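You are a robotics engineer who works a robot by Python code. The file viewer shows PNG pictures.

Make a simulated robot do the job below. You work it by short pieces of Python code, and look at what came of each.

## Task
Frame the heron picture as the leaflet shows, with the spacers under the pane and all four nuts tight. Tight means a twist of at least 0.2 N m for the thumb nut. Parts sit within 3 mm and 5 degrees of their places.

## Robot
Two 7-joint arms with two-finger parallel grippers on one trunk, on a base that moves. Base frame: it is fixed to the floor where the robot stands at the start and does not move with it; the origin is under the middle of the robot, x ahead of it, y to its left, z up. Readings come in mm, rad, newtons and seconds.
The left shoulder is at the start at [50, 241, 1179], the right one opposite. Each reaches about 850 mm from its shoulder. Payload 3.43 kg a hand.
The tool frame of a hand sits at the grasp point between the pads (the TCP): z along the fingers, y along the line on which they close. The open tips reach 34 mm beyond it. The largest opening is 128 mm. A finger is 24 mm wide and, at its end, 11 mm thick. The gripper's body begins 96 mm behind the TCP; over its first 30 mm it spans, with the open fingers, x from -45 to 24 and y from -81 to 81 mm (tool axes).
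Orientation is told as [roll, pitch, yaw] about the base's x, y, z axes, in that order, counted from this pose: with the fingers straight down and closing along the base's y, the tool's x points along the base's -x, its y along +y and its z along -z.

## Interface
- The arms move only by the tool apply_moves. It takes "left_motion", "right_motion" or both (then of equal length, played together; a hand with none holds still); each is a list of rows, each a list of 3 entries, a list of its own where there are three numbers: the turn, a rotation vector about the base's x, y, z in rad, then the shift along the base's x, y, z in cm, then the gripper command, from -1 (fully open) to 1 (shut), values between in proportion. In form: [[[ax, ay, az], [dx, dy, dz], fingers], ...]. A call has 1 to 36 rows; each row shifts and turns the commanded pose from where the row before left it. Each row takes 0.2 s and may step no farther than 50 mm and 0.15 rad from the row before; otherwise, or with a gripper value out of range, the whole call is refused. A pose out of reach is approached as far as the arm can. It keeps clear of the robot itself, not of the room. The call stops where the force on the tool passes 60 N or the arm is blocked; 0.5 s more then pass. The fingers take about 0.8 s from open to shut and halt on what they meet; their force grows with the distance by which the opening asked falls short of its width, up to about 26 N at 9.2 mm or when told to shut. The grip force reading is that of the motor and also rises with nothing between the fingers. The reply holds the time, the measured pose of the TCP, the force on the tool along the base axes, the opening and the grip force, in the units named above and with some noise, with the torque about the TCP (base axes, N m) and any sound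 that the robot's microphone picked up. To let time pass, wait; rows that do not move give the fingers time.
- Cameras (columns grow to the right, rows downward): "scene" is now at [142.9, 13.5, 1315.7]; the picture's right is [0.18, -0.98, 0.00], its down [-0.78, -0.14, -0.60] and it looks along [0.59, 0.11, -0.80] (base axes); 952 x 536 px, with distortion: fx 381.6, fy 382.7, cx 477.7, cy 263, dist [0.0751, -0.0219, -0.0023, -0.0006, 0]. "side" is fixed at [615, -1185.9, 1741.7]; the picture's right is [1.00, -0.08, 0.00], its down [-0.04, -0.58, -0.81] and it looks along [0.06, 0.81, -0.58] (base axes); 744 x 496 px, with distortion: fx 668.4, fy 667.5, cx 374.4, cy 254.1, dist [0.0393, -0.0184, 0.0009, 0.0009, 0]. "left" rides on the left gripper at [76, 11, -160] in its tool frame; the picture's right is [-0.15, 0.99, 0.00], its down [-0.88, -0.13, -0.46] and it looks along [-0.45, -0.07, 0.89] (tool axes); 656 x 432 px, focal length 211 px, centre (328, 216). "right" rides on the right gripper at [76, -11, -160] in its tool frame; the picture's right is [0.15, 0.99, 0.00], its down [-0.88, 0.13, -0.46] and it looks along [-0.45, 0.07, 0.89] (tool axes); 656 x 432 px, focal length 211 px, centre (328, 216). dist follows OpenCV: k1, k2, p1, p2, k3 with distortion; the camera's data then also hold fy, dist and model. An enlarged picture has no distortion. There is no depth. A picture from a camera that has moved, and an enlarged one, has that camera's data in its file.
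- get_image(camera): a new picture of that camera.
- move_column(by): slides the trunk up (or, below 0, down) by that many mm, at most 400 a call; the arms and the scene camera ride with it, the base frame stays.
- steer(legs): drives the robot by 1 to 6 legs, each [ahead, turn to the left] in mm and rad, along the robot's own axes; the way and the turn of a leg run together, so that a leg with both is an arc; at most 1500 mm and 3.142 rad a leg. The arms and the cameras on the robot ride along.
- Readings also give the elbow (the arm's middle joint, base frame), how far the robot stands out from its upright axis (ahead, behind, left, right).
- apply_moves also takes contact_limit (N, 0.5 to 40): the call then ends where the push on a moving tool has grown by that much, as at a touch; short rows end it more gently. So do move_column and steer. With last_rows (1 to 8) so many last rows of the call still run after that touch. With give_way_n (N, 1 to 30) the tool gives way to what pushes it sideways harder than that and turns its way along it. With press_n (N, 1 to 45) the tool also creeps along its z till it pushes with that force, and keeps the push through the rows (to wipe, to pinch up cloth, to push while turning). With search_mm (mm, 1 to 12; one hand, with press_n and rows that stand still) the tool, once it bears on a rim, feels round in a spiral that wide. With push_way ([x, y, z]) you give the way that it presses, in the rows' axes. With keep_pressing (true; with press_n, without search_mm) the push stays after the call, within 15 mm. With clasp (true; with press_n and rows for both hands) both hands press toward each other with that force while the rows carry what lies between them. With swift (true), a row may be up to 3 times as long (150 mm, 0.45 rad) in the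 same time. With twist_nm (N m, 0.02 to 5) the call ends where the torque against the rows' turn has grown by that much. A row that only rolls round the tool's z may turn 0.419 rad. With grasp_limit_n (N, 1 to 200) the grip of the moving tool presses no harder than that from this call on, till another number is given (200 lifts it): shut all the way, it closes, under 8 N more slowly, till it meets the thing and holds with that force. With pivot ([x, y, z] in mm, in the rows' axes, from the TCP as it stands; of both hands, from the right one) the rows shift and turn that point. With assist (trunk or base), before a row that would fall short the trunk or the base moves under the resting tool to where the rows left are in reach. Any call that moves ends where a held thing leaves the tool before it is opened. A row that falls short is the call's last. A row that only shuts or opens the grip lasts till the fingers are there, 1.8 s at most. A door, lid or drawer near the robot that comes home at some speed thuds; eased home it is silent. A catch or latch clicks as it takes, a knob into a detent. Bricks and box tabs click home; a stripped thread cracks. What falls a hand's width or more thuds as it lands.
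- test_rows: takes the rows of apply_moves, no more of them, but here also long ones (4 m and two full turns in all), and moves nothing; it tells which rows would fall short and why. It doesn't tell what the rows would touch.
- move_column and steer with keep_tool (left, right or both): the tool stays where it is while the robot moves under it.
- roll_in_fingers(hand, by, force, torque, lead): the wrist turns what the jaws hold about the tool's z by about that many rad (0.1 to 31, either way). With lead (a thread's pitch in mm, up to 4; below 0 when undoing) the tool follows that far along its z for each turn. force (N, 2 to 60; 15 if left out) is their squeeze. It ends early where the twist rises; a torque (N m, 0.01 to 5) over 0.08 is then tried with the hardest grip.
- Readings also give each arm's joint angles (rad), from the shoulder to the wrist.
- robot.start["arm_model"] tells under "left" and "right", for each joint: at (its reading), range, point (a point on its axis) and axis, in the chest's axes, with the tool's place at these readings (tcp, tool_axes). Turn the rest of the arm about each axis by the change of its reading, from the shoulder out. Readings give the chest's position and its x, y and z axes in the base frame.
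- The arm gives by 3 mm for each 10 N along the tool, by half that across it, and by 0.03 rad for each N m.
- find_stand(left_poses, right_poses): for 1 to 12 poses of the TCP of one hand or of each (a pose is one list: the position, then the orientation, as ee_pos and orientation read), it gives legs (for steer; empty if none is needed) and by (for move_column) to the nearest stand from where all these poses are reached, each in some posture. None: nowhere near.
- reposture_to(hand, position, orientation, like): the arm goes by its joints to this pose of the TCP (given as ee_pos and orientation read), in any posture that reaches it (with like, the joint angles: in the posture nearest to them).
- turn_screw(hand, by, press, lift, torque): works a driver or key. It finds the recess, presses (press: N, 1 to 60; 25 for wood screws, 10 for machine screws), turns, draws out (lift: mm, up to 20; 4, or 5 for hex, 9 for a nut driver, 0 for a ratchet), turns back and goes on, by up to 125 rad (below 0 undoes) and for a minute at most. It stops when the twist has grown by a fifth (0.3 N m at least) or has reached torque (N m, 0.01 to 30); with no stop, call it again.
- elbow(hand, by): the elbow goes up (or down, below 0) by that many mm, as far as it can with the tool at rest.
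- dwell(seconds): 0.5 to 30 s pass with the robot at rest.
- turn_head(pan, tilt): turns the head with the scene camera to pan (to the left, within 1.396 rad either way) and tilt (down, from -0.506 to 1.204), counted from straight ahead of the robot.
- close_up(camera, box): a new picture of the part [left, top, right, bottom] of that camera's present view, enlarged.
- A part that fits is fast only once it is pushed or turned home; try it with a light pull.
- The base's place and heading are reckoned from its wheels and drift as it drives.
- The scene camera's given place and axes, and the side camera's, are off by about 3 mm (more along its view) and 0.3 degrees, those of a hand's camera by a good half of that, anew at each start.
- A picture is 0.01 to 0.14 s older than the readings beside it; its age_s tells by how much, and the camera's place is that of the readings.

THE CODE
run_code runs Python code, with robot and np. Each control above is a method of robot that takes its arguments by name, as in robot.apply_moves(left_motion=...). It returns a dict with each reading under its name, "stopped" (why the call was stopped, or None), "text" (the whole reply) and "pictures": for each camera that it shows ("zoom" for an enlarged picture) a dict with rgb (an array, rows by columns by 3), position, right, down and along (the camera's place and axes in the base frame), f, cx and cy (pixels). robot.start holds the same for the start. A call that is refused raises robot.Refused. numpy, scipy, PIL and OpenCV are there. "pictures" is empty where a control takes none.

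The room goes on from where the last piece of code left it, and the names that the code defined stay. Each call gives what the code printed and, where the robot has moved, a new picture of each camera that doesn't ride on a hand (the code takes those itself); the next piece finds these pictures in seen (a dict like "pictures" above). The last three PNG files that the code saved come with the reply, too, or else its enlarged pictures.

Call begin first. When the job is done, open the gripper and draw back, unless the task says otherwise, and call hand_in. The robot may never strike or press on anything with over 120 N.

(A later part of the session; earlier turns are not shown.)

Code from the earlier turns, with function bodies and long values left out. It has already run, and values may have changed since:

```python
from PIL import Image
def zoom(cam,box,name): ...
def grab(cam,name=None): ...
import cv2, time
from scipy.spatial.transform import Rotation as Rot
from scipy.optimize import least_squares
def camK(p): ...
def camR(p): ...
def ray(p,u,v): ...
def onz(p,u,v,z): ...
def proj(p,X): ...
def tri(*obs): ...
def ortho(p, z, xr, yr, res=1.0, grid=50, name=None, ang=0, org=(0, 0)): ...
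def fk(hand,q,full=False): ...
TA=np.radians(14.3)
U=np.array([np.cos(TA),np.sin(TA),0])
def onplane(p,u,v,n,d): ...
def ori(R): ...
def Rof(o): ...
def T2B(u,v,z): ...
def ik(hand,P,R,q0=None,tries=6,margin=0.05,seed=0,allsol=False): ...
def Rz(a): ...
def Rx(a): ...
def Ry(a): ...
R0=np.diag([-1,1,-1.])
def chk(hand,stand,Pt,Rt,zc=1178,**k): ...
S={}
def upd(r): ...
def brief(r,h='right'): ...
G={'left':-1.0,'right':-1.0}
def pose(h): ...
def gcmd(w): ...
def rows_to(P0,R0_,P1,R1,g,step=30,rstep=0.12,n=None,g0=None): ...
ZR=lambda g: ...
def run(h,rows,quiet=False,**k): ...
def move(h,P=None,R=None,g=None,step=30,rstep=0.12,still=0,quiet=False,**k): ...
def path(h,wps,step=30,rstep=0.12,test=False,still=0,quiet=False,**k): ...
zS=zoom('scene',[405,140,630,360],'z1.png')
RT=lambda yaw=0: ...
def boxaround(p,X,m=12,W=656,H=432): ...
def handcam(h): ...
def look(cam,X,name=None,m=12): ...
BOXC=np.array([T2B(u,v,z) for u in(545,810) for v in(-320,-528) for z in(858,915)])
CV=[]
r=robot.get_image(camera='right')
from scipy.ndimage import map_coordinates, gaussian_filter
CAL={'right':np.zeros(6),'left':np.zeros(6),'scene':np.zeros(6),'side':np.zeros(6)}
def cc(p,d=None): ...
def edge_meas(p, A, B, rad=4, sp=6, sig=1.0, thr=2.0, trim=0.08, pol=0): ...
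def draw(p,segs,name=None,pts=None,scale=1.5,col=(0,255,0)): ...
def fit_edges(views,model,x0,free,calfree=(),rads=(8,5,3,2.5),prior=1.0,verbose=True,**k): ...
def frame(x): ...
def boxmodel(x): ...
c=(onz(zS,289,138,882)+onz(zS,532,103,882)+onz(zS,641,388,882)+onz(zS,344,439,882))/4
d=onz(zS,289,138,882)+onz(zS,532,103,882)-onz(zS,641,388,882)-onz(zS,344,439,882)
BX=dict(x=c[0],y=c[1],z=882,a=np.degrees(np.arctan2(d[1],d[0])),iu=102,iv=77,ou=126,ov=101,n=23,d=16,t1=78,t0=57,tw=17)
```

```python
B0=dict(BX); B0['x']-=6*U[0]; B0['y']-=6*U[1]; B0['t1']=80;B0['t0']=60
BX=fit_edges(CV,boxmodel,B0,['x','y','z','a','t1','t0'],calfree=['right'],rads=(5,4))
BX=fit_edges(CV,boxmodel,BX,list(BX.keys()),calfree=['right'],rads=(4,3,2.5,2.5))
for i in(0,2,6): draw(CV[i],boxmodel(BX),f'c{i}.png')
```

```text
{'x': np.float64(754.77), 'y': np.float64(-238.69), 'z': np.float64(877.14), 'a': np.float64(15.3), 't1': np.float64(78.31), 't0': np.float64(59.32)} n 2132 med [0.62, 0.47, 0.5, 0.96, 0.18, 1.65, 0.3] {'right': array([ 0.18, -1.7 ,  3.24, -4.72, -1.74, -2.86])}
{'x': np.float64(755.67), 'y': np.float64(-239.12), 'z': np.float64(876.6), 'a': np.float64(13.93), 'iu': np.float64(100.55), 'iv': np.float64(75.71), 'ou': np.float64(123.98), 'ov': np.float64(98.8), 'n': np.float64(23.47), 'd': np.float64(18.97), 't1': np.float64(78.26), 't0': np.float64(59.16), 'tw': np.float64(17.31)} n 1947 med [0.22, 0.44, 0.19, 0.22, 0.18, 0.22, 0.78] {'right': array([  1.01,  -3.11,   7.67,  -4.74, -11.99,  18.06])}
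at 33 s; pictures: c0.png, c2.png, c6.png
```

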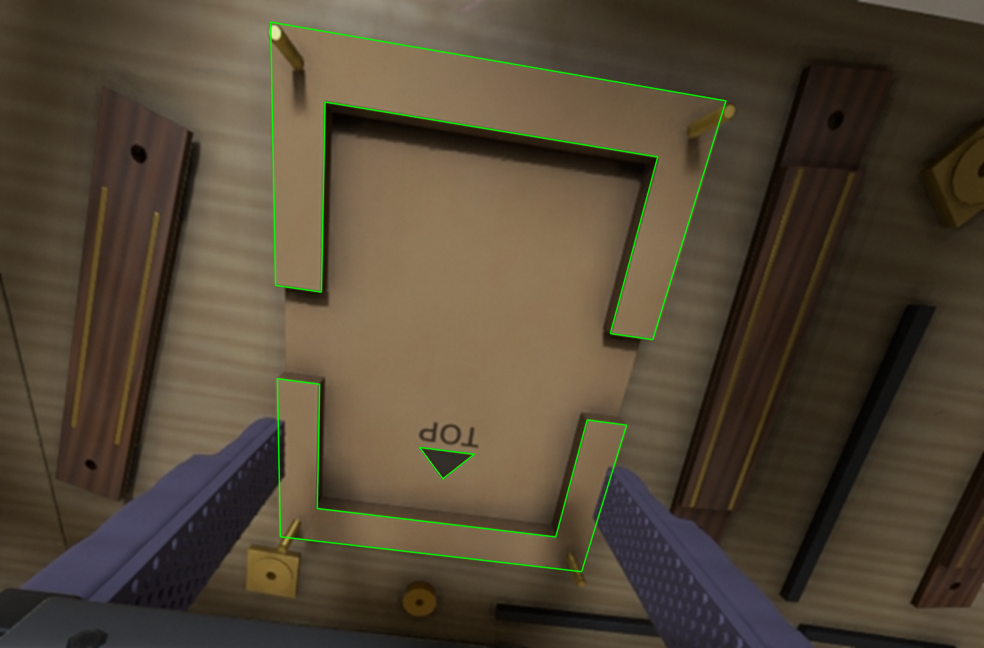

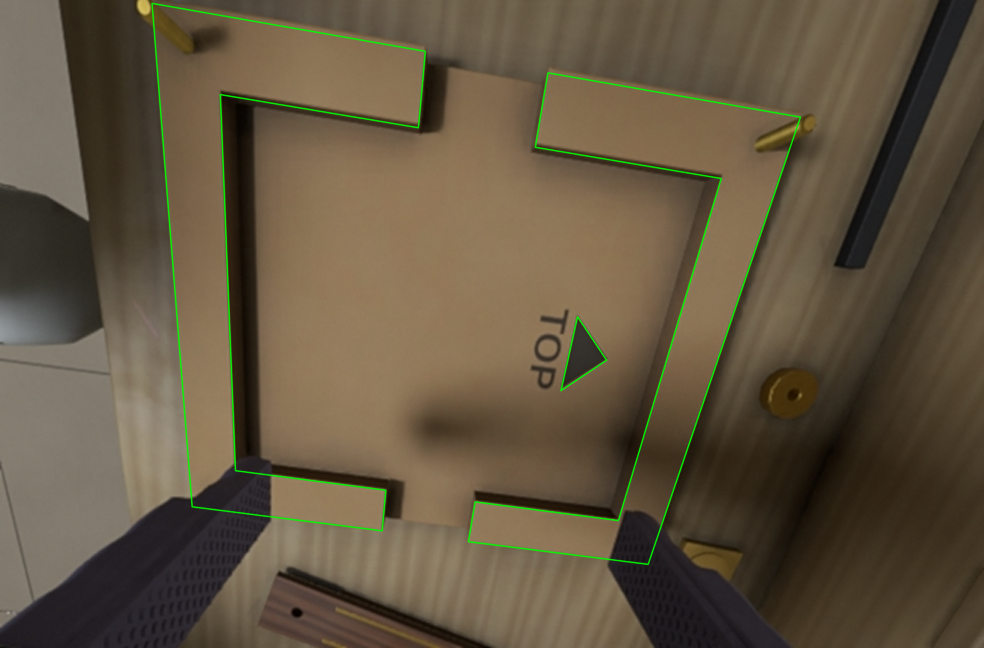

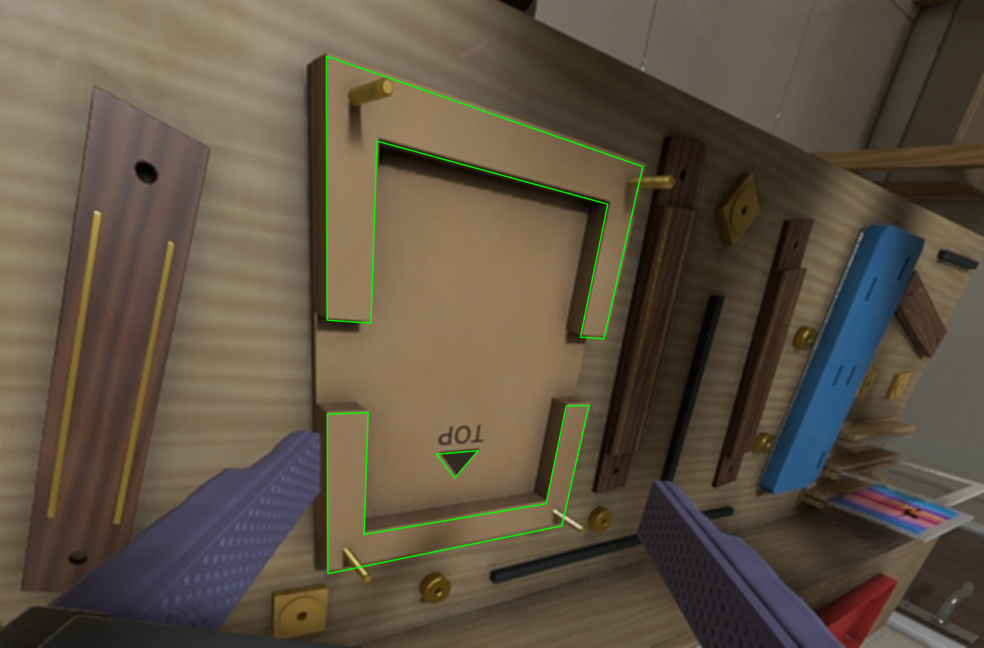

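```python
CAL0=CAL['right'].copy()
VV=[]
for i,p in enumerate(CV):
    q=dict(p); q['cam']=f'v{i}'; CAL[q['cam']]=CAL0.copy(); VV.append(q)
B1=fit_edges(VV,boxmodel,BX,['iv','ou','ov','n','d','t1','t0','tw'],calfree=[f'v{i}' for i in range(7)],rads=(4,3,2.5),prior=0.05,verbose=False)
B1=fit_edges(VV,boxmodel,B1,['iv','ou','ov','n','d','t1','t0','tw'],calfree=[f'v{i}' for i in range(7)],rads=(2.5,),prior=0.05)
for i,p in enumerate(CV):
    P,R=p['tcp']; print(i,R.T@(np.array(p['position'])-P),(camR(p)@R).ravel()*1000,p['f'],p['age_s'])
```

```text
{'iv': np.float64(76.04), 'ou': np.float64(124.02), 'ov': np.float64(99.29), 'n': np.float64(23.43), 'd': np.float64(16.82), 't1': np.float64(77.69), 't0': np.float64(58.54), 'tw': np.float64(17.13)} n 2193 med [0.08, 0.12, 0.06, 0.06, 0.06, 0.09, 0.1] {'v0': array([  1.34,  -2.48,   7.46,  -3.35, -12.53,  15.4 ]), 'v1': array([  1.22,  -3.15,   8.44,  -1.49, -13.68,  18.66]), 'v2': array([ 0.21, -2.03,  8.17, -3.46, -9.8 , 18.91]), 'v3': array([ 0.75, -5.02,  5.13, -5.4 , -8.14, 19.82]), 'v4': array([ 0.19, -3.14,  7.61, -3.68, -9.97, 19.64]), 'v5': array([  1.39,  -2.88,   6.32,  -4.63, -13.28,  18.58]), 'v6': array([  1.91,  -6.44,   6.31, -18.9 , -14.06,  11.38])}
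0 [  75.64  -11.09 -158.73] [ 145.22  989.37   -0.77 -880.2   128.86 -456.8  -451.95   67.03  889.57] 339.5 0.034
1 [  74.55  -11.22 -159.86] [ 149.19  988.83   -0.46 -878.98  132.41 -458.06 -452.88   68.68  888.85] 319.3 0.017
2 [  76.68   -9.99 -159.22] [ 146.79  989.17    0.64 -880.42  130.98 -455.74 -450.85   66.31  890.21] 371.2 0.048
3 [  75.95  -10.86 -158.02] [ 147.22  989.15    2.27 -881.29  132.34 -453.71 -449.11   64.8   891.1 ] 345.9 0.048
4 [  77.32  -10.07 -159.45] [ 147.23  989.19   -0.27 -880.76  130.88 -455.14 -450.14   67.32  890.44] 362.1 0.047
5 [  76.27  -12.27 -160.  ] [ 148.09  988.96   -1.2  -880.33  131.24 -455.8  -450.54   68.63  890.1 ] 351.3 0.046
6 [  75.79  -11.21 -157.03] [ 146.72  989.2     1.05 -881.31  131.18 -454.15 -449.22   65.75  890.93] 349.9 0.045
at 33 s; pictures: none, as the robot has not moved
```

```python
r=move('right',T2B(700,-423,1010),RT(0),still=0)
for i in range(8):
    r=upd(robot.dwell(seconds=0.5)); print(r['time'],r['right_ee_pos'],r['right_orientation'],r['chest position'],r['robot x, y, heading'],r['right_force'])
print(r['text'])
```

```text
t 35.2 stop: None | pos [783.0, -236.5, 1010.1] ori [-0.002, 0.003, 0.246] F [0.3, -0.1, 0.6] T [-0.02, -0.03, -0.01] open 128.1 gf 0.1
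  >> ["right joints allow a turn about the tool's z of: [5.236, -1.047]"]
35.7 [782.9, -236.5, 1009.9] [0.0, 0.003, 0.246] [311.5, -243.8, 1179.8] [312.4, -244.3, 0.271] [-0.3, 0.2, -1.1]
36.2 [782.9, -236.7, 1009.9] [0.0, 0.005, 0.246] [311.5, -243.8, 1179.8] [312.4, -244.3, 0.271] [-1.5, -0.2, -0.6]
36.7 [782.9, -236.7, 1009.9] [0.0, 0.003, 0.246] [311.5, -243.8, 1179.8] [312.4, -244.3, 0.271] [0.3, 0.1, -0.2]
37.2 [782.9, -236.7, 1009.9] [0.0, 0.003, 0.246] [311.5, -243.8, 1179.8] [312.4, -244.3, 0.271] [0.4, -0.5, 0.1]
37.8 [782.9, -236.7, 1009.9] [0.0, 0.003, 0.246] [311.5, -243.8, 1179.8] [312.4, -244.3, 0.271] [1.2, 0.2, -1.3]
38.3 [782.9, -236.6, 1009.9] [0.0, 0.003, 0.246] [311.5, -243.8, 1179.8] [312.4, -244.3, 0.271] [-1.1, -0.7, -0.9]
38.8 [782.9, -236.7, 1009.9] [0.0, 0.003, 0.246] [311.5, -243.8, 1179.8] [312.4, -244.3, 0.271] [-0.3, -0.6, 0.0]
39.3 [782.9, -236.7, 1009.9] [0.0, 0.003, 0.246] [311.5, -243.8, 1179.8] [312.4, -244.3, 0.271] [0.1, 0.9, 0.3]
time: 39.3
left_ee_pos: [681.6, -4.5, 1171.5]
left_orientation: [-0.001, 0.001, 0.27]
left_force: [-0.8, -0.4, -1.4]
left_mean force: [0.14, 0.18, -0.27]
left_wrist_torque: [0.0, -0.01, 0.03]
left_opening: 127.8
left_gripper_force: 0.1
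left_joint angles: [1.946, 0.534, -1.33, 1.625, 1.946, -1.965, 1.21]
left_elbow: [505.4, 208.1, 1285.8]
right_ee_pos: [782.9, -236.7, 1009.9]
right_orientation: [0.0, 0.003, 0.246]
right_force: [0.1, 0.9, 0.3]
right_mean force: [0.4, -0.05, 0.27]
right_wrist_torque: [0.05, 0.04, -0.02]
right_opening: 128.1
right_gripper_force: 0.1
right_joint angles: [1.813, 0.543, -1.674, 1.712, -1.358, 1.567, -1.96]
right_elbow: [718.7, -530.2, 1244.5]
trunk travel left (down, up): [-350.0, 51.0]
robot x, y, heading: [312.4, -244.3, 0.271]
stands out: [501.0, 280.0, 449.0, 445.0]
chest position: [311.5, -243.8, 1179.8]
chest axes: [[0.9641, 0.2656, 0.0], [-0.2656, 0.9641, 0.0], [0.0, 0.0, 1.0]]
head pan, tilt: [-0.199, 0.998]
at 39 s; pictures: scene, side
```

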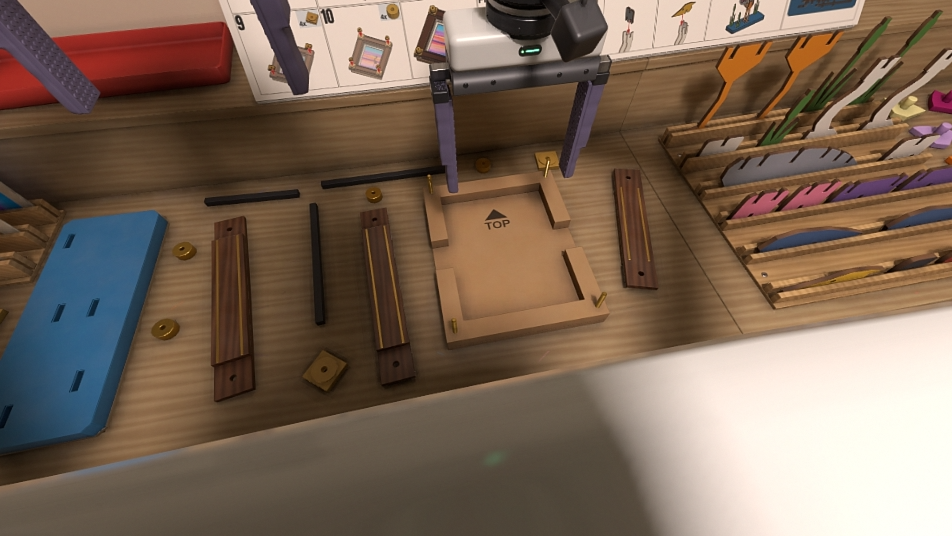

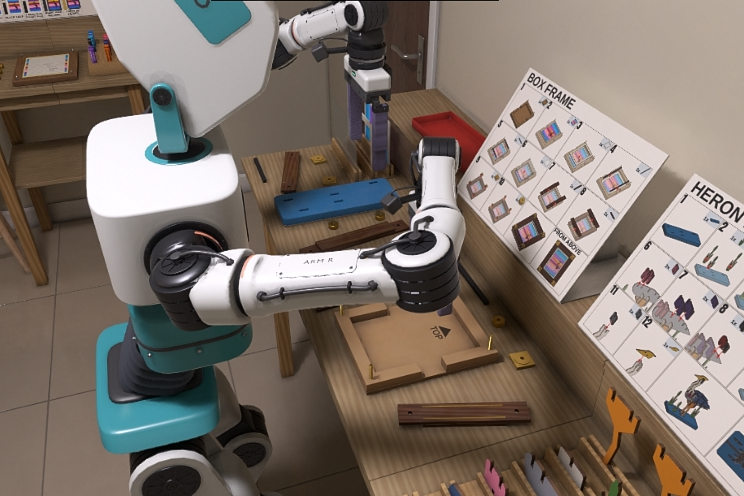

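```python
def settle(t=0.5): return upd(robot.dwell(seconds=t))
_run=run
def run(h,rows,quiet=False,**k):
    r=None
    for i in range(0,len(rows),36):
        r=upd(robot.apply_moves(**{h+'_motion':rows[i:i+36]},**k))
        G[h]=rows[i:i+36][-1][2]
        extra=[l for l in r['text'].split('\n') if not any(l.startswith(x) for x in ('time','left_','right_','trunk travel','robot x','stands out','chest ','head pan','right joints allow','left joints allow'))]
        if extra: print('  >>',extra)
        if r['stopped']: break
    if not quiet or r['stopped']: brief(r,h)
    return r
CV2=[]
for Pt,R in [((700,-423,1010),RT(0)),((740,-400,975),RT(0.5)),((690,-380,990),RT(0.95)),((650,-400,1040),RT(0)),((677,-480,980),RT(-1.57)),((660,-430,1030),RT(-2.2)),((620,-440,990),RT(-3.0)),((700,-440,1000),RT(-0.8)),((690,-520,1000),Rz(TA)@Rx(0.6)@R0),((740,-420,990),Rz(TA)@Ry(-0.45)@R0)]:
    move('right',T2B(*Pt),R,quiet=True); settle(0.8); p=look('right',BOXC); CV2.append(p)
    P,R=p['tcp']; print(P,R.T@(np.array(p['position'])-P),(camR(p)@R).ravel()[[0,2,3,6,7]]*1000,S['chest position'],S['robot x, y, heading'])
```

```text
[ 782.9 -236.7 1009.9] [  75.94   -9.82 -159.67] [ 146.3     1.24 -881.39 -449.23   65.32] [311.5, -243.8, 1179.8] [312.4, -244.3, 0.271]
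[ 815.7 -202.9  974.3] [  75.19  -11.63 -158.51] [ 146.1     0.8  -880.65 -450.65   65.87] [311.5, -243.8, 1179.8] [312.4, -244.3, 0.271]
[ 763.  -199.6  990.6] [  74.43   -9.07 -157.73] [ 146.41    0.33 -880.79 -450.33   66.31] [311.5, -243.8, 1179.5] [312.4, -244.3, 0.271]
[ 726.4 -227.4 1040.8] [  74.56  -10.27 -157.58] [ 147.97    0.12 -880.99 -449.35   67.08] [311.5, -243.8, 1180.3] [312.4, -244.3, 0.271]
[ 774.3 -296.6  979.9] [  76.97  -10.09 -159.15] [ 147.32   -0.67 -879.98 -451.74   67.84] [311.5, -243.8, 1179.4] [312.4, -244.3, 0.271]
[ 746.3 -252.9 1029.7] [  76.81  -12.45 -158.56] [ 145.54    2.18 -880.44 -451.24   64.36] [311.2, -245.3, 1180.5] [312.4, -244.3, 0.271]
[ 709.5 -272.4  990.3] [  75.69  -11.33 -158.9 ] [ 147.24    1.02 -879.74 -452.11   66.48] [312.0, -244.5, 1178.2] [312.4, -244.3, 0.271]
[ 786.3 -255.2 1000. ] [  74.31   -9.07 -158.96] [ 146.57   -0.42 -880.79 -450.32   67.21] [310.5, -244.8, 1177.4] [312.4, -244.3, 0.271]
[ 796.5 -332.5 1000.5] [  75.5   -11.6  -157.66] [ 144.06    0.1  -879.99 -452.61   65.79] [311.3, -244.4, 1177.5] [312.4, -244.3, 0.271]
[ 821.8 -224.6  989.1] [  75.73  -10.04 -158.16] [ 146.1    -0.61 -879.56 -452.77   67.5 ] [310.7, -243.4, 1182.5] [312.4, -244.3, 0.271]
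at 67 s; pictures: scene, side, 085_zoom.png, 088_zoom.png, 091_zoom.png
```

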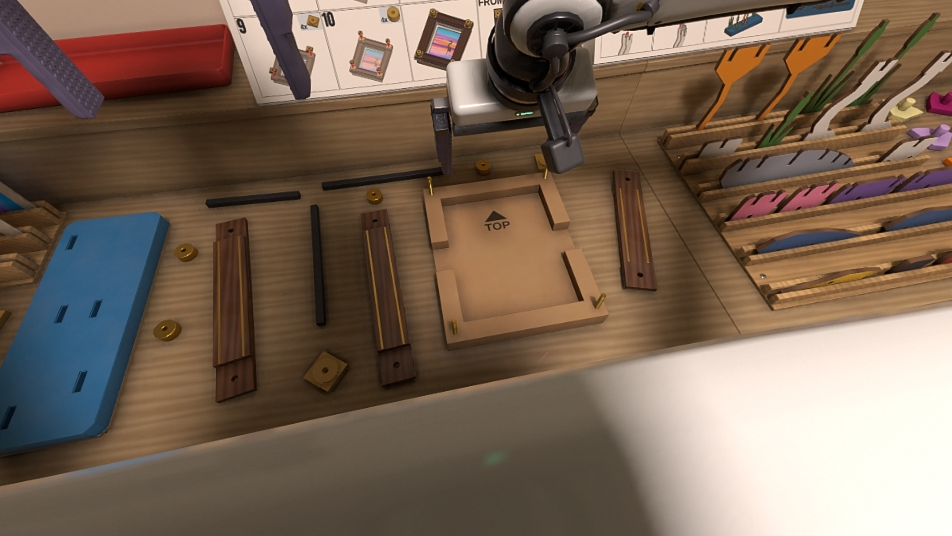

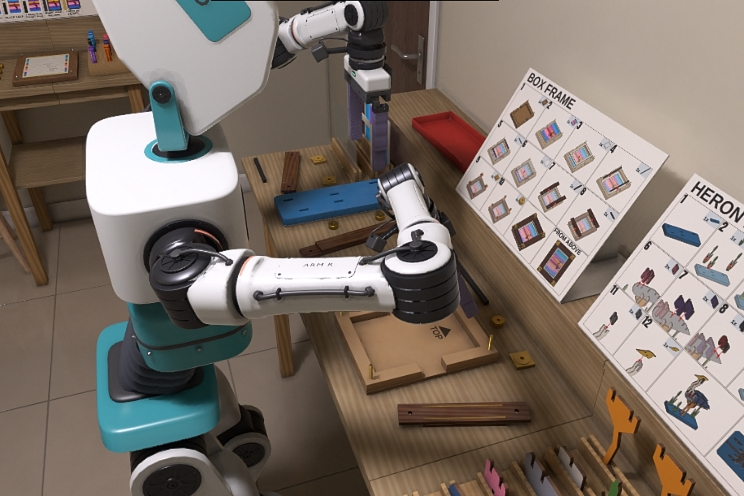

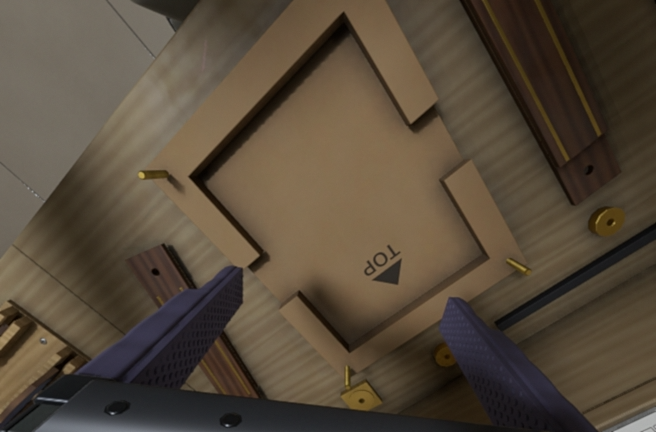

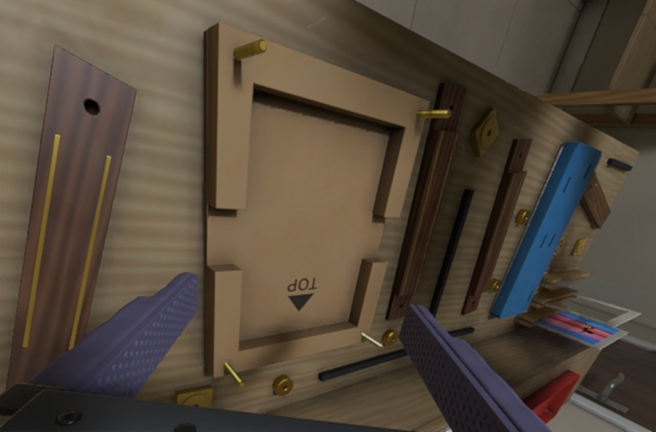

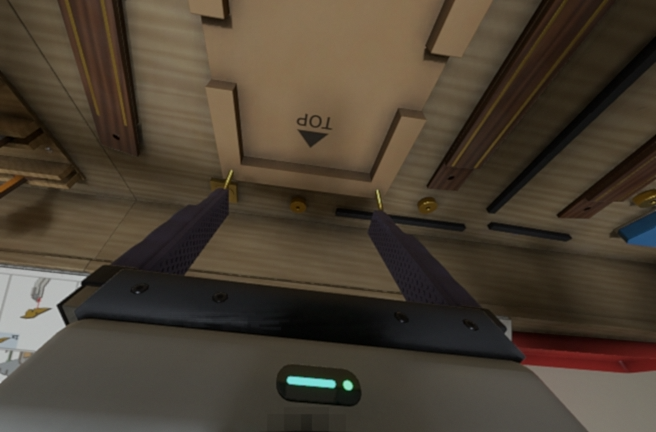

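```python
VV=[]
B2=dict(B1); s=102/B2['iu']
for k in['iu','iv','ou','ov','n','d','t1','t0','tw']: B2[k]*=s
B2.update(x=754.8,y=-238.7,z=877.,a=15.0)
for i,p in enumerate(CV2):
    q=dict(p); q['cam']=f'v{i}'; CAL[q['cam']]=np.array([0.18,-1.7,3.24,-4.72,-1.74,-2.86]); VV.append(q)
cf=[f'v{i}' for i in range(len(VV))]
B2=fit_edges(VV,boxmodel,B2,[],calfree=cf,rads=(6,4,3),prior=0.05,verbose=False)
B2=fit_edges(VV,boxmodel,B2,['iv','ou','ov','n','d','t1','t0','tw'],calfree=cf,rads=(2.5,),prior=0.05)
true=[cc(q) for q in VV]
def handeye(src):
    def res(z):
        Rw=Rz(z[3]/1000); c0=np.array([B2['x'],B2['y'],B2['z']]); out=[]
        for p,t in zip(CV2,true):
            if src=='cam': Rc=camR(p).T; Pc=np.array(p['position'])
            else:
                P,R=p['tcp']; Pc=P+R@np.array([76,-11,-160.]); Rc=R@(camR(CV2[0])@CV2[0]['tcp'][1]).T
            Pm=Pc+Rc@z[5:8]; Rm=Rc@Rot.from_rotvec(z[8:11]/1000).as_matrix()
            Pt=c0+z[:3]+Rw@(t['position']-c0)*(1+z[4]/1000); Rt=Rw@camR(t).T
            # error at the box centre as seen from the camera
            e=(Pm+Rm@Rt.T@(c0+z[:3]-Pt))-(c0+z[:3])
            out+=[e,0.15*Rot.from_matrix(Rm@Rt.T).as_rotvec()*1000]
        return np.concatenate(out)
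    o=least_squares(res,np.zeros(11)); print(src,o.x); print(o.fun.reshape(-1,6)/[1,1,1,.15,.15,.15]); return o
oc=handeye('cam'); ot=handeye('tcp')
```

```text
{'iv': np.float64(77.14), 'ou': np.float64(125.83), 'ov': np.float64(100.77), 'n': np.float64(23.75), 'd': np.float64(17.15), 't1': np.float64(78.79), 't0': np.float64(59.42), 'tw': np.float64(17.42)} n 2963 med [0.07, 0.1, 0.06, 0.08, 0.07, 0.1, 0.12, 0.07, 0.11, 0.13] {'v0': array([ 0.97, -2.2 ,  3.27, -4.85, -4.78,  0.43]), 'v1': array([ 0.33, -2.39,  1.49, -4.12, -3.48,  1.01]), 'v2': array([-1.6 , -1.71,  2.2 , -3.16, -2.04,  2.  ]), 'v3': array([ 0.94, -1.37,  2.7 , -6.15, -5.64,  3.15]), 'v4': array([-0.68, -1.82,  3.79, -2.63, -0.91,  3.16]), 'v5': array([ 1.45, -0.81,  2.92, -5.26, -0.58,  1.45]), 'v6': array([-0.19, -2.22,  2.98, -3.23, -2.13,  1.88]), 'v7': array([-1.7 , -2.57,  2.57, -3.23,  0.29,  3.17]), 'v8': array([ 0.59, -1.37,  2.06, -5.65, -3.68, -1.27]), 'v9': array([-1.05, -2.81,  1.53, -5.61, -0.45,  2.2 ])}
cam [-0.34  0.47  0.4   5.85  9.92 -0.33 -0.99 -0.48 -4.77  0.94 -3.29]
[[ 0.14 -0.48  0.67  3.12  1.4   0.06]
 [ 0.5   0.01 -0.46  1.71  1.12  0.01]
 [-1.12  0.09 -0.28  1.63 -0.09  0.22]
 [-0.14 -0.37 -0.77  2.13  2.44  2.88]
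 [ 0.29  0.05  1.24 -2.46  0.35  0.74]
 [-1.01  1.17 -0.55  0.66  0.71 -0.94]
 [ 0.22 -0.6   0.6  -1.12  1.13  0.15]
 [ 1.5   0.11  0.33 -2.79 -0.48  0.19]
 [-0.46  0.07 -0.74  3.18 -0.33 -1.85]
 [ 0.1  -0.07 -0.04 -3.69 -0.25 -1.48]]
tcp [-0.31 -0.5   1.91  4.52  7.06 -0.18 -0.67  0.6  -6.65  0.82 -1.91]
[[ 1.35 -0.01 -0.4   4.32 -0.14  0.12]
 [-0.11  1.57 -0.54  1.92  1.05  0.27]
 [ 0.25 -0.32  0.47  2.01 -0.57  0.2 ]
 [-0.45 -0.34  0.44  2.18  0.88  1.22]
 [-0.44 -0.59  0.51 -1.82  2.09 -0.25]
 [ 0.45  0.21 -0.53  0.49 -0.8  -0.12]
 [ 0.45 -0.11  0.15 -0.54 -0.34 -0.76]
 [-0.38 -0.21 -0.12 -4.01 -0.37 -0.08]
 [-0.81  0.09 -0.02  2.07  0.42  1.34]
 [-0.32 -0.29  0.05 -5.17  1.65 -1.94]]
at 67 s; pictures: none, as the robot has not moved
```

```python
MOUNT={}
MOUNT['right']=(np.mean([p['tcp'][1].T@(np.array(p['position'])-p['tcp'][0]) for p in CV2],0),Rot.from_matrix([p['tcp'][1].T@camR(p).T for p in CV2]).mean().as_matrix())
print(MOUNT['right'])
def blend(p,w=0.5):
    if p['cam'] not in MOUNT or 'raw' in p: return p
    P,R=p['tcp']; t,Rm=MOUNT[p['cam']]; p['raw']=(np.array(p['position']),camR(p))
    p['position']=(1-w)*np.array(p['position'])+w*(P+R@t)
    p['right'],p['down'],p['along']=Rot.from_matrix([camR(p).T,R@Rm]).mean(weights=[1-w,w]).as_matrix().T
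    return p
for p in CV2: blend(p)
CAL['right']=np.array([-0.3,-0.9,0,-5,0.9,-3.])
BX=dict(B2); BX.update(iu=102.5,iv=77.5,ou=126.5,ov=101.4,n=23.9,d=17.2,t1=79.2,t0=59.7,tw=17.5,z=877.8,a=15.3)
BX=fit_edges(CV2,boxmodel,BX,['x','y','z','a'],calfree=['right'],rads=(5,5,5),prior=4)
move('right',T2B(640,-423,1010),RT(0),g=gcmd(20),still=2); settle()
def toolpts(h,X): P,R=pose(h); return np.array(X,float)@R.T+P
def intool(p):
    # the picture with its camera given in the tool frame
    q=dict(p); t,Rm=MOUNT[p['cam']]; q['position']=t; q['right'],q['down'],q['along']=Rm.T; return q
p=look('right',toolpts('right',[[x,y,z] for x in(-15,15) for y in(-25,25) for z in(-10,40)]))
w=S['right_opening']/2
def tipsegs(w): 
    s=[]
    for k in(1,-1):
        c=[np.array([12,k*w,34.]),np.array([-12,k*w,34.]),np.array([-12,k*(w+11),34.]),np.array([12,k*(w+11),34.])]
        s+=[(c[i],c[(i+1)%4]) for i in range(4)]+[(c[0],c[0]-[0,0,34]),(c[1],c[1]-[0,0,34]),(c[3],c[3]-[0,0,34])]
    return s
draw(intool(p),tipsegs(w),'c0.png',pts=[[0,0,0],[0,0,34]])
ps_=look('scene',toolpts('right',[[x,y,z] for x in(-15,15) for y in(-25,25) for z in(-100,40)]))
draw(ps_,[tuple(toolpts('right',s)) for s in tipsegs(w)],'c1.png',scale=1)
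```

```text
(array([  75.51,  -10.54, -158.49]), array([[ 0.15, -0.88, -0.45],
       [ 0.99,  0.13,  0.07],
       [ 0.  , -0.46,  0.89]]))
{'x': np.float64(754.42), 'y': np.float64(-238.87), 'z': np.float64(878.18), 'a': np.float64(15.55)} n 2924 med [0.72, 0.44, 0.28, 0.34, 0.38, 0.57, 0.33, 0.46, 0.31, 0.45] {'right': array([-0.63, -2.39, -0.27, -8.91,  2.19, -6.37])}
t 68.3 stop: None | pos [724.0, -251.2, 1011.0] ori [0.001, 0.0, 0.256] F [0.1, 0.0, 0.4] T [0.01, -0.01, 0.01] open 20.0 gf 0.1
at 69 s; pictures: scene, side, c0.png, c1.png
```

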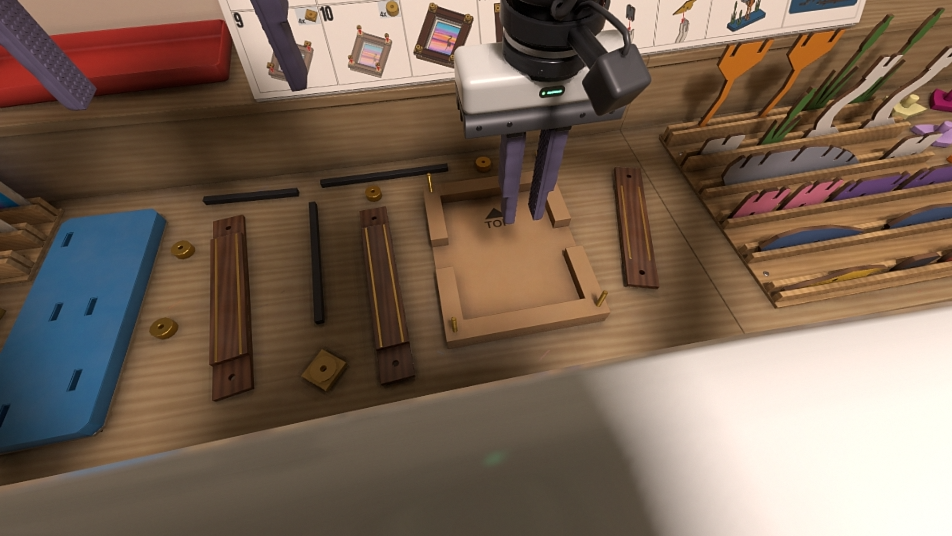

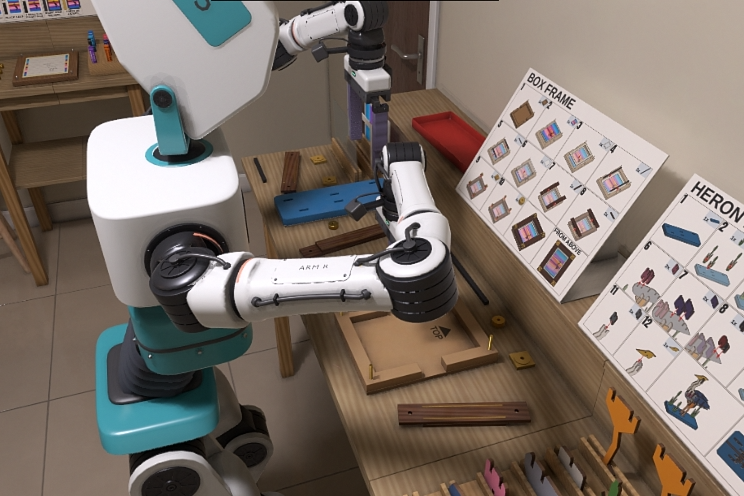

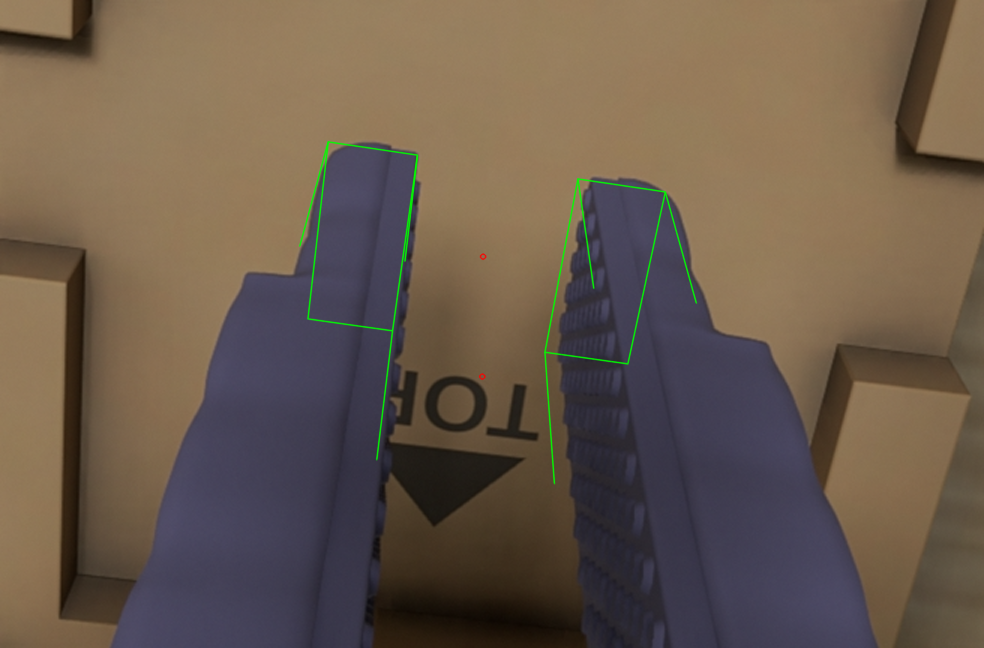

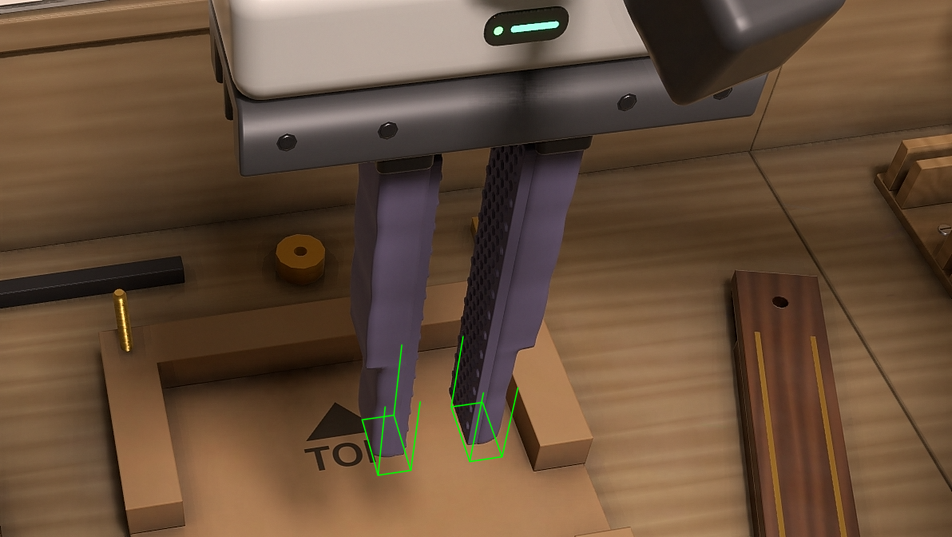

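```python
_look=look
def look(cam,X,name=None,m=12): return blend(_look(cam,X,name,m))
def BF(u,v,z=0): return frame(BX)(u,v,z)
def RB(yaw=0): return Rz(np.radians(BX['a'])+yaw)@R0
move('right',BF(0,0,34-17+12),RB(0),g=gcmd(4)); settle()
r=move('right',BF(0,0,34-17-6),RB(0),step=1.0,contact_limit=2.5); 
r=settle(0.6); print(r['right_ee_pos'],r['right_mean force'])
move('right',BF(0,0,34+60),RB(0))
```

```text
t 70.2 stop: None | pos [754.2, -239.8, 906.5] ori [0.0, -0.003, 0.265] F [-1.5, -0.4, -1.2] T [0.04, 0.0, -0.01] open 3.9 gf 0.1
  >> ["stopped in row 15 (right hand): the force on the tool changed by as much as was asked; the commanded pose now lies on the row's line, as far along as the tool got"]
t 74.1 stop: stopped in row 15 (right hand): the force on the tool changed by as much as was asked; the commanded pose now lies on the row's line, as far along as the tool got | pos [754.8, -239.3, 894.5] ori [0.0, -0.004, 0.272] F [0.0, -0.4, 0.1] T [0.01, 0.0, -0.02] open 3.9 gf 0.1
[754.7, -239.3, 894.5] [-0.03, -0.18, 0.42]
t 75.8 stop: None | pos [754.4, -238.9, 973.8] ori [0.004, 0.002, 0.273] F [-0.1, 0.9, 0.4] T [0.03, 0.0, 0.0] open 3.9 gf 0.0
at 76 s; pictures: scene, side
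```

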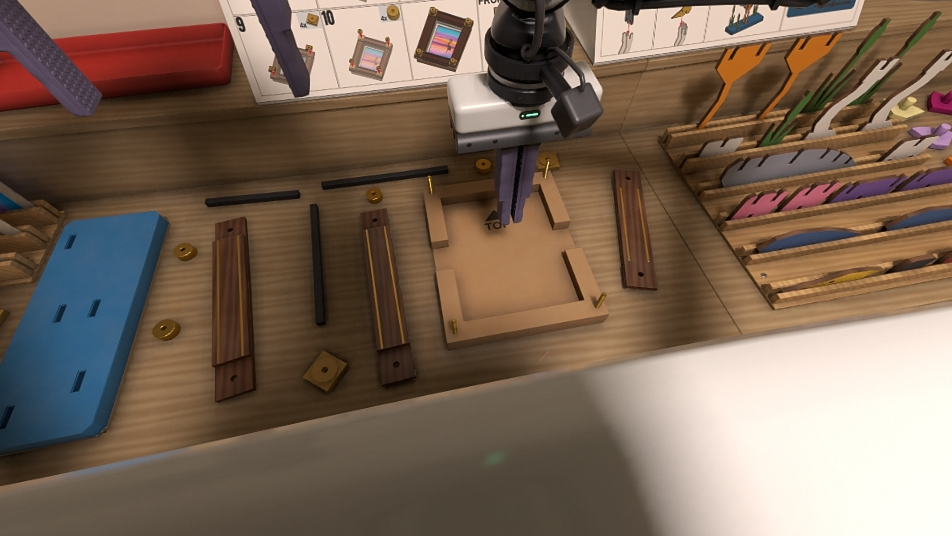

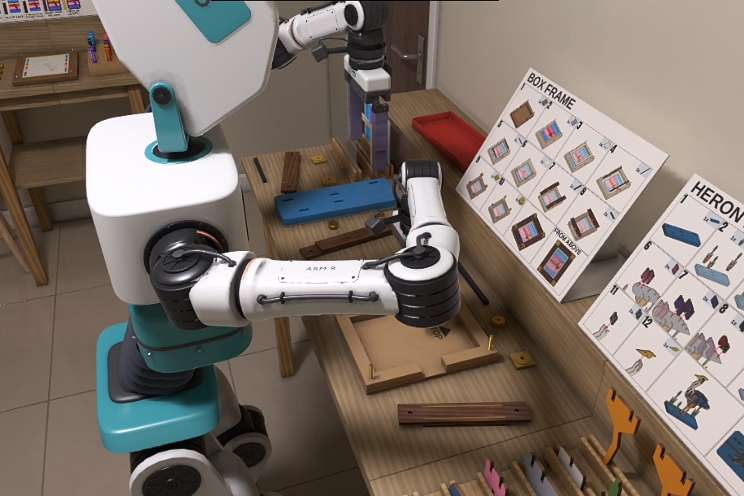

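```python
def RF(x,y,z):
    a,b,h=S['robot x, y, heading']; return np.array([a+x*np.cos(h)-y*np.sin(h),b+x*np.sin(h)+y*np.cos(h),z])
move('left',RF(380,330,1150),None)
ZT=854.5
def tb(u0,u1,v0,v1,z1=875): return np.array([T2B(u,v,z) for u in(u0,u1) for v in(v0,v1) for z in(ZT,z1)])
PV=[]
move('right',T2B(730,-290,950),RT(0),g=-1,quiet=True); settle(); PV.append(look('right',tb(600,830,-135,-190),'c0.png')); PV.append(look('right',tb(780,880,-140,-380),'c1.png'))
move('right',T2B(640,-230,950),RT(0),quiet=True); settle(); PV.append(look('right',tb(515,660,-130,-290),'c2.png'))
```

```text
t 77.6 stop: None | pos [589.3, 175.2, 1149.1] ori [-0.002, 0.001, 0.27] F [0.4, 0.0, 0.1] T [0.01, 0.01, -0.01] open 127.8 gf 0.1
at 82 s; pictures: scene, side, c0.png, c1.png, c2.png
```

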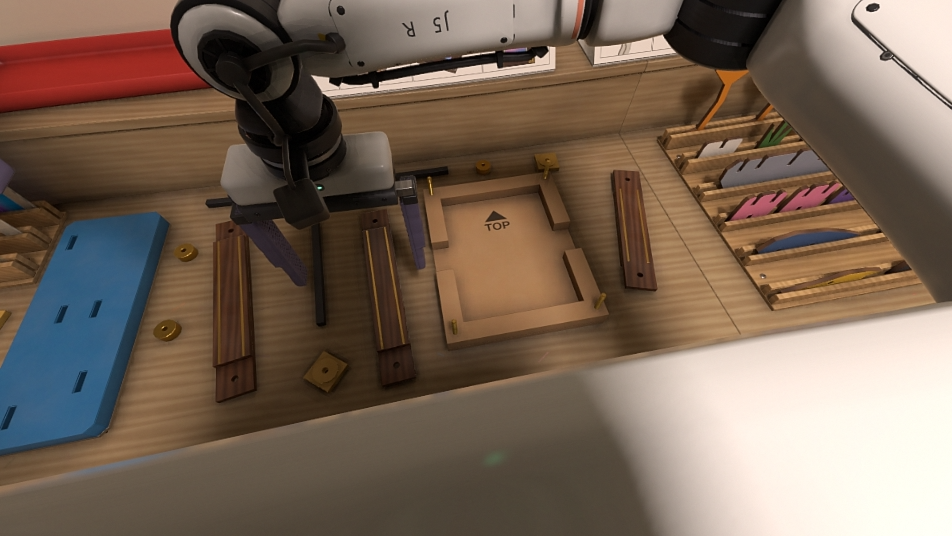

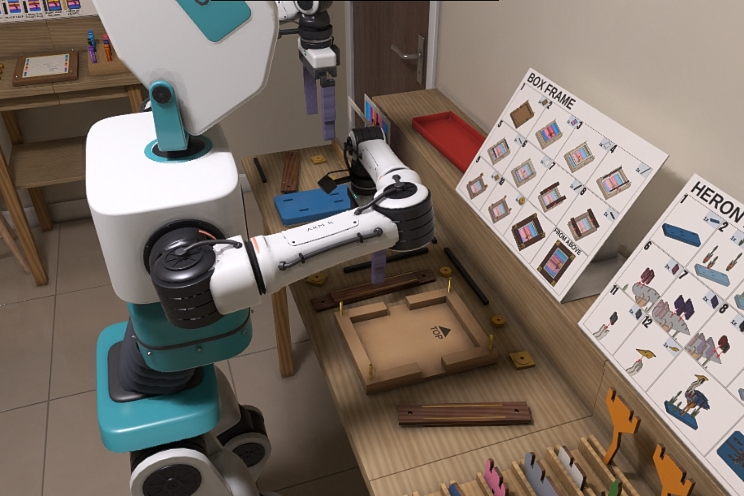

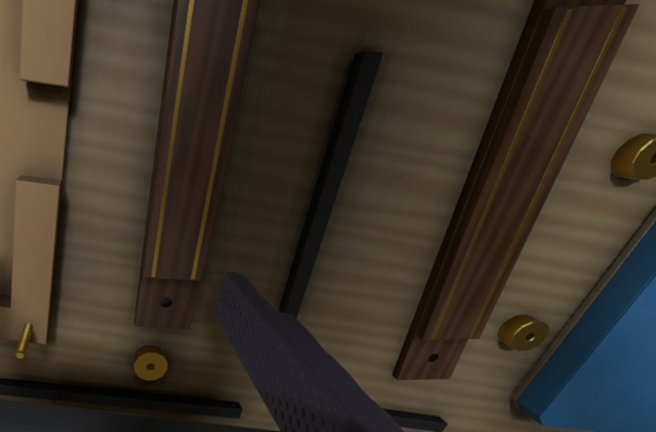

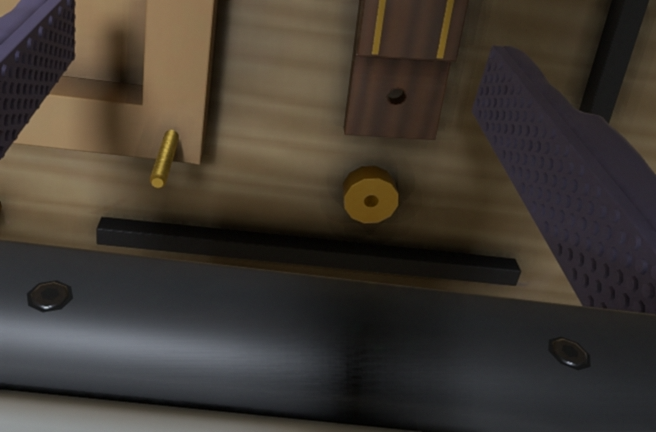

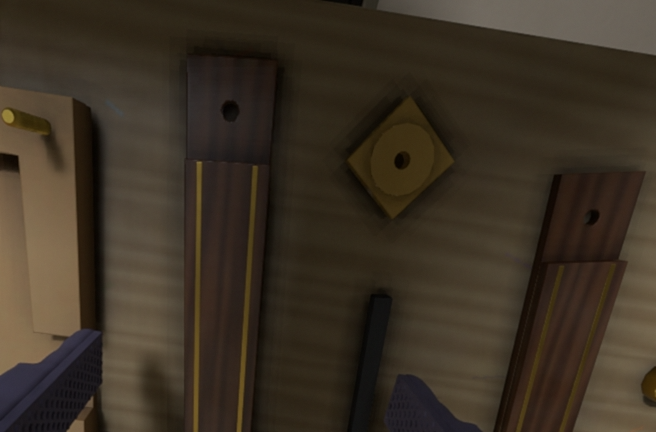

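```python
move('right',T2B(600,-600,1100),RT(0),quiet=True); settle()
s0=look('scene',BOXC)
CAL['scene']=np.array([0,0,0,0,0,0.])
# start guess: shift so that the old estimate lands on the new one
CAL['scene'][:3]=camR(s0)@(np.array([754.4,-238.9,878.2])-np.array([758.7,-238,882]))
_=fit_edges([s0],boxmodel,BX,[],calfree=['scene'],rads=(10,6,4,3),prior=1.5)
draw(s0,boxmodel(BX),'c0.png',scale=1)
s1=look('scene',tb(590,880,-110,-200),'c1.png')
s2=look('side',tb(830,880,-330,-380),'c2.png')
```

```text
{} n 412 med [0.27] {'scene': array([ 4.74,  5.53, -1.94, -1.36, -6.92, -8.76])}
at 85 s; pictures: scene, side, c0.png, c1.png, c2.png
```

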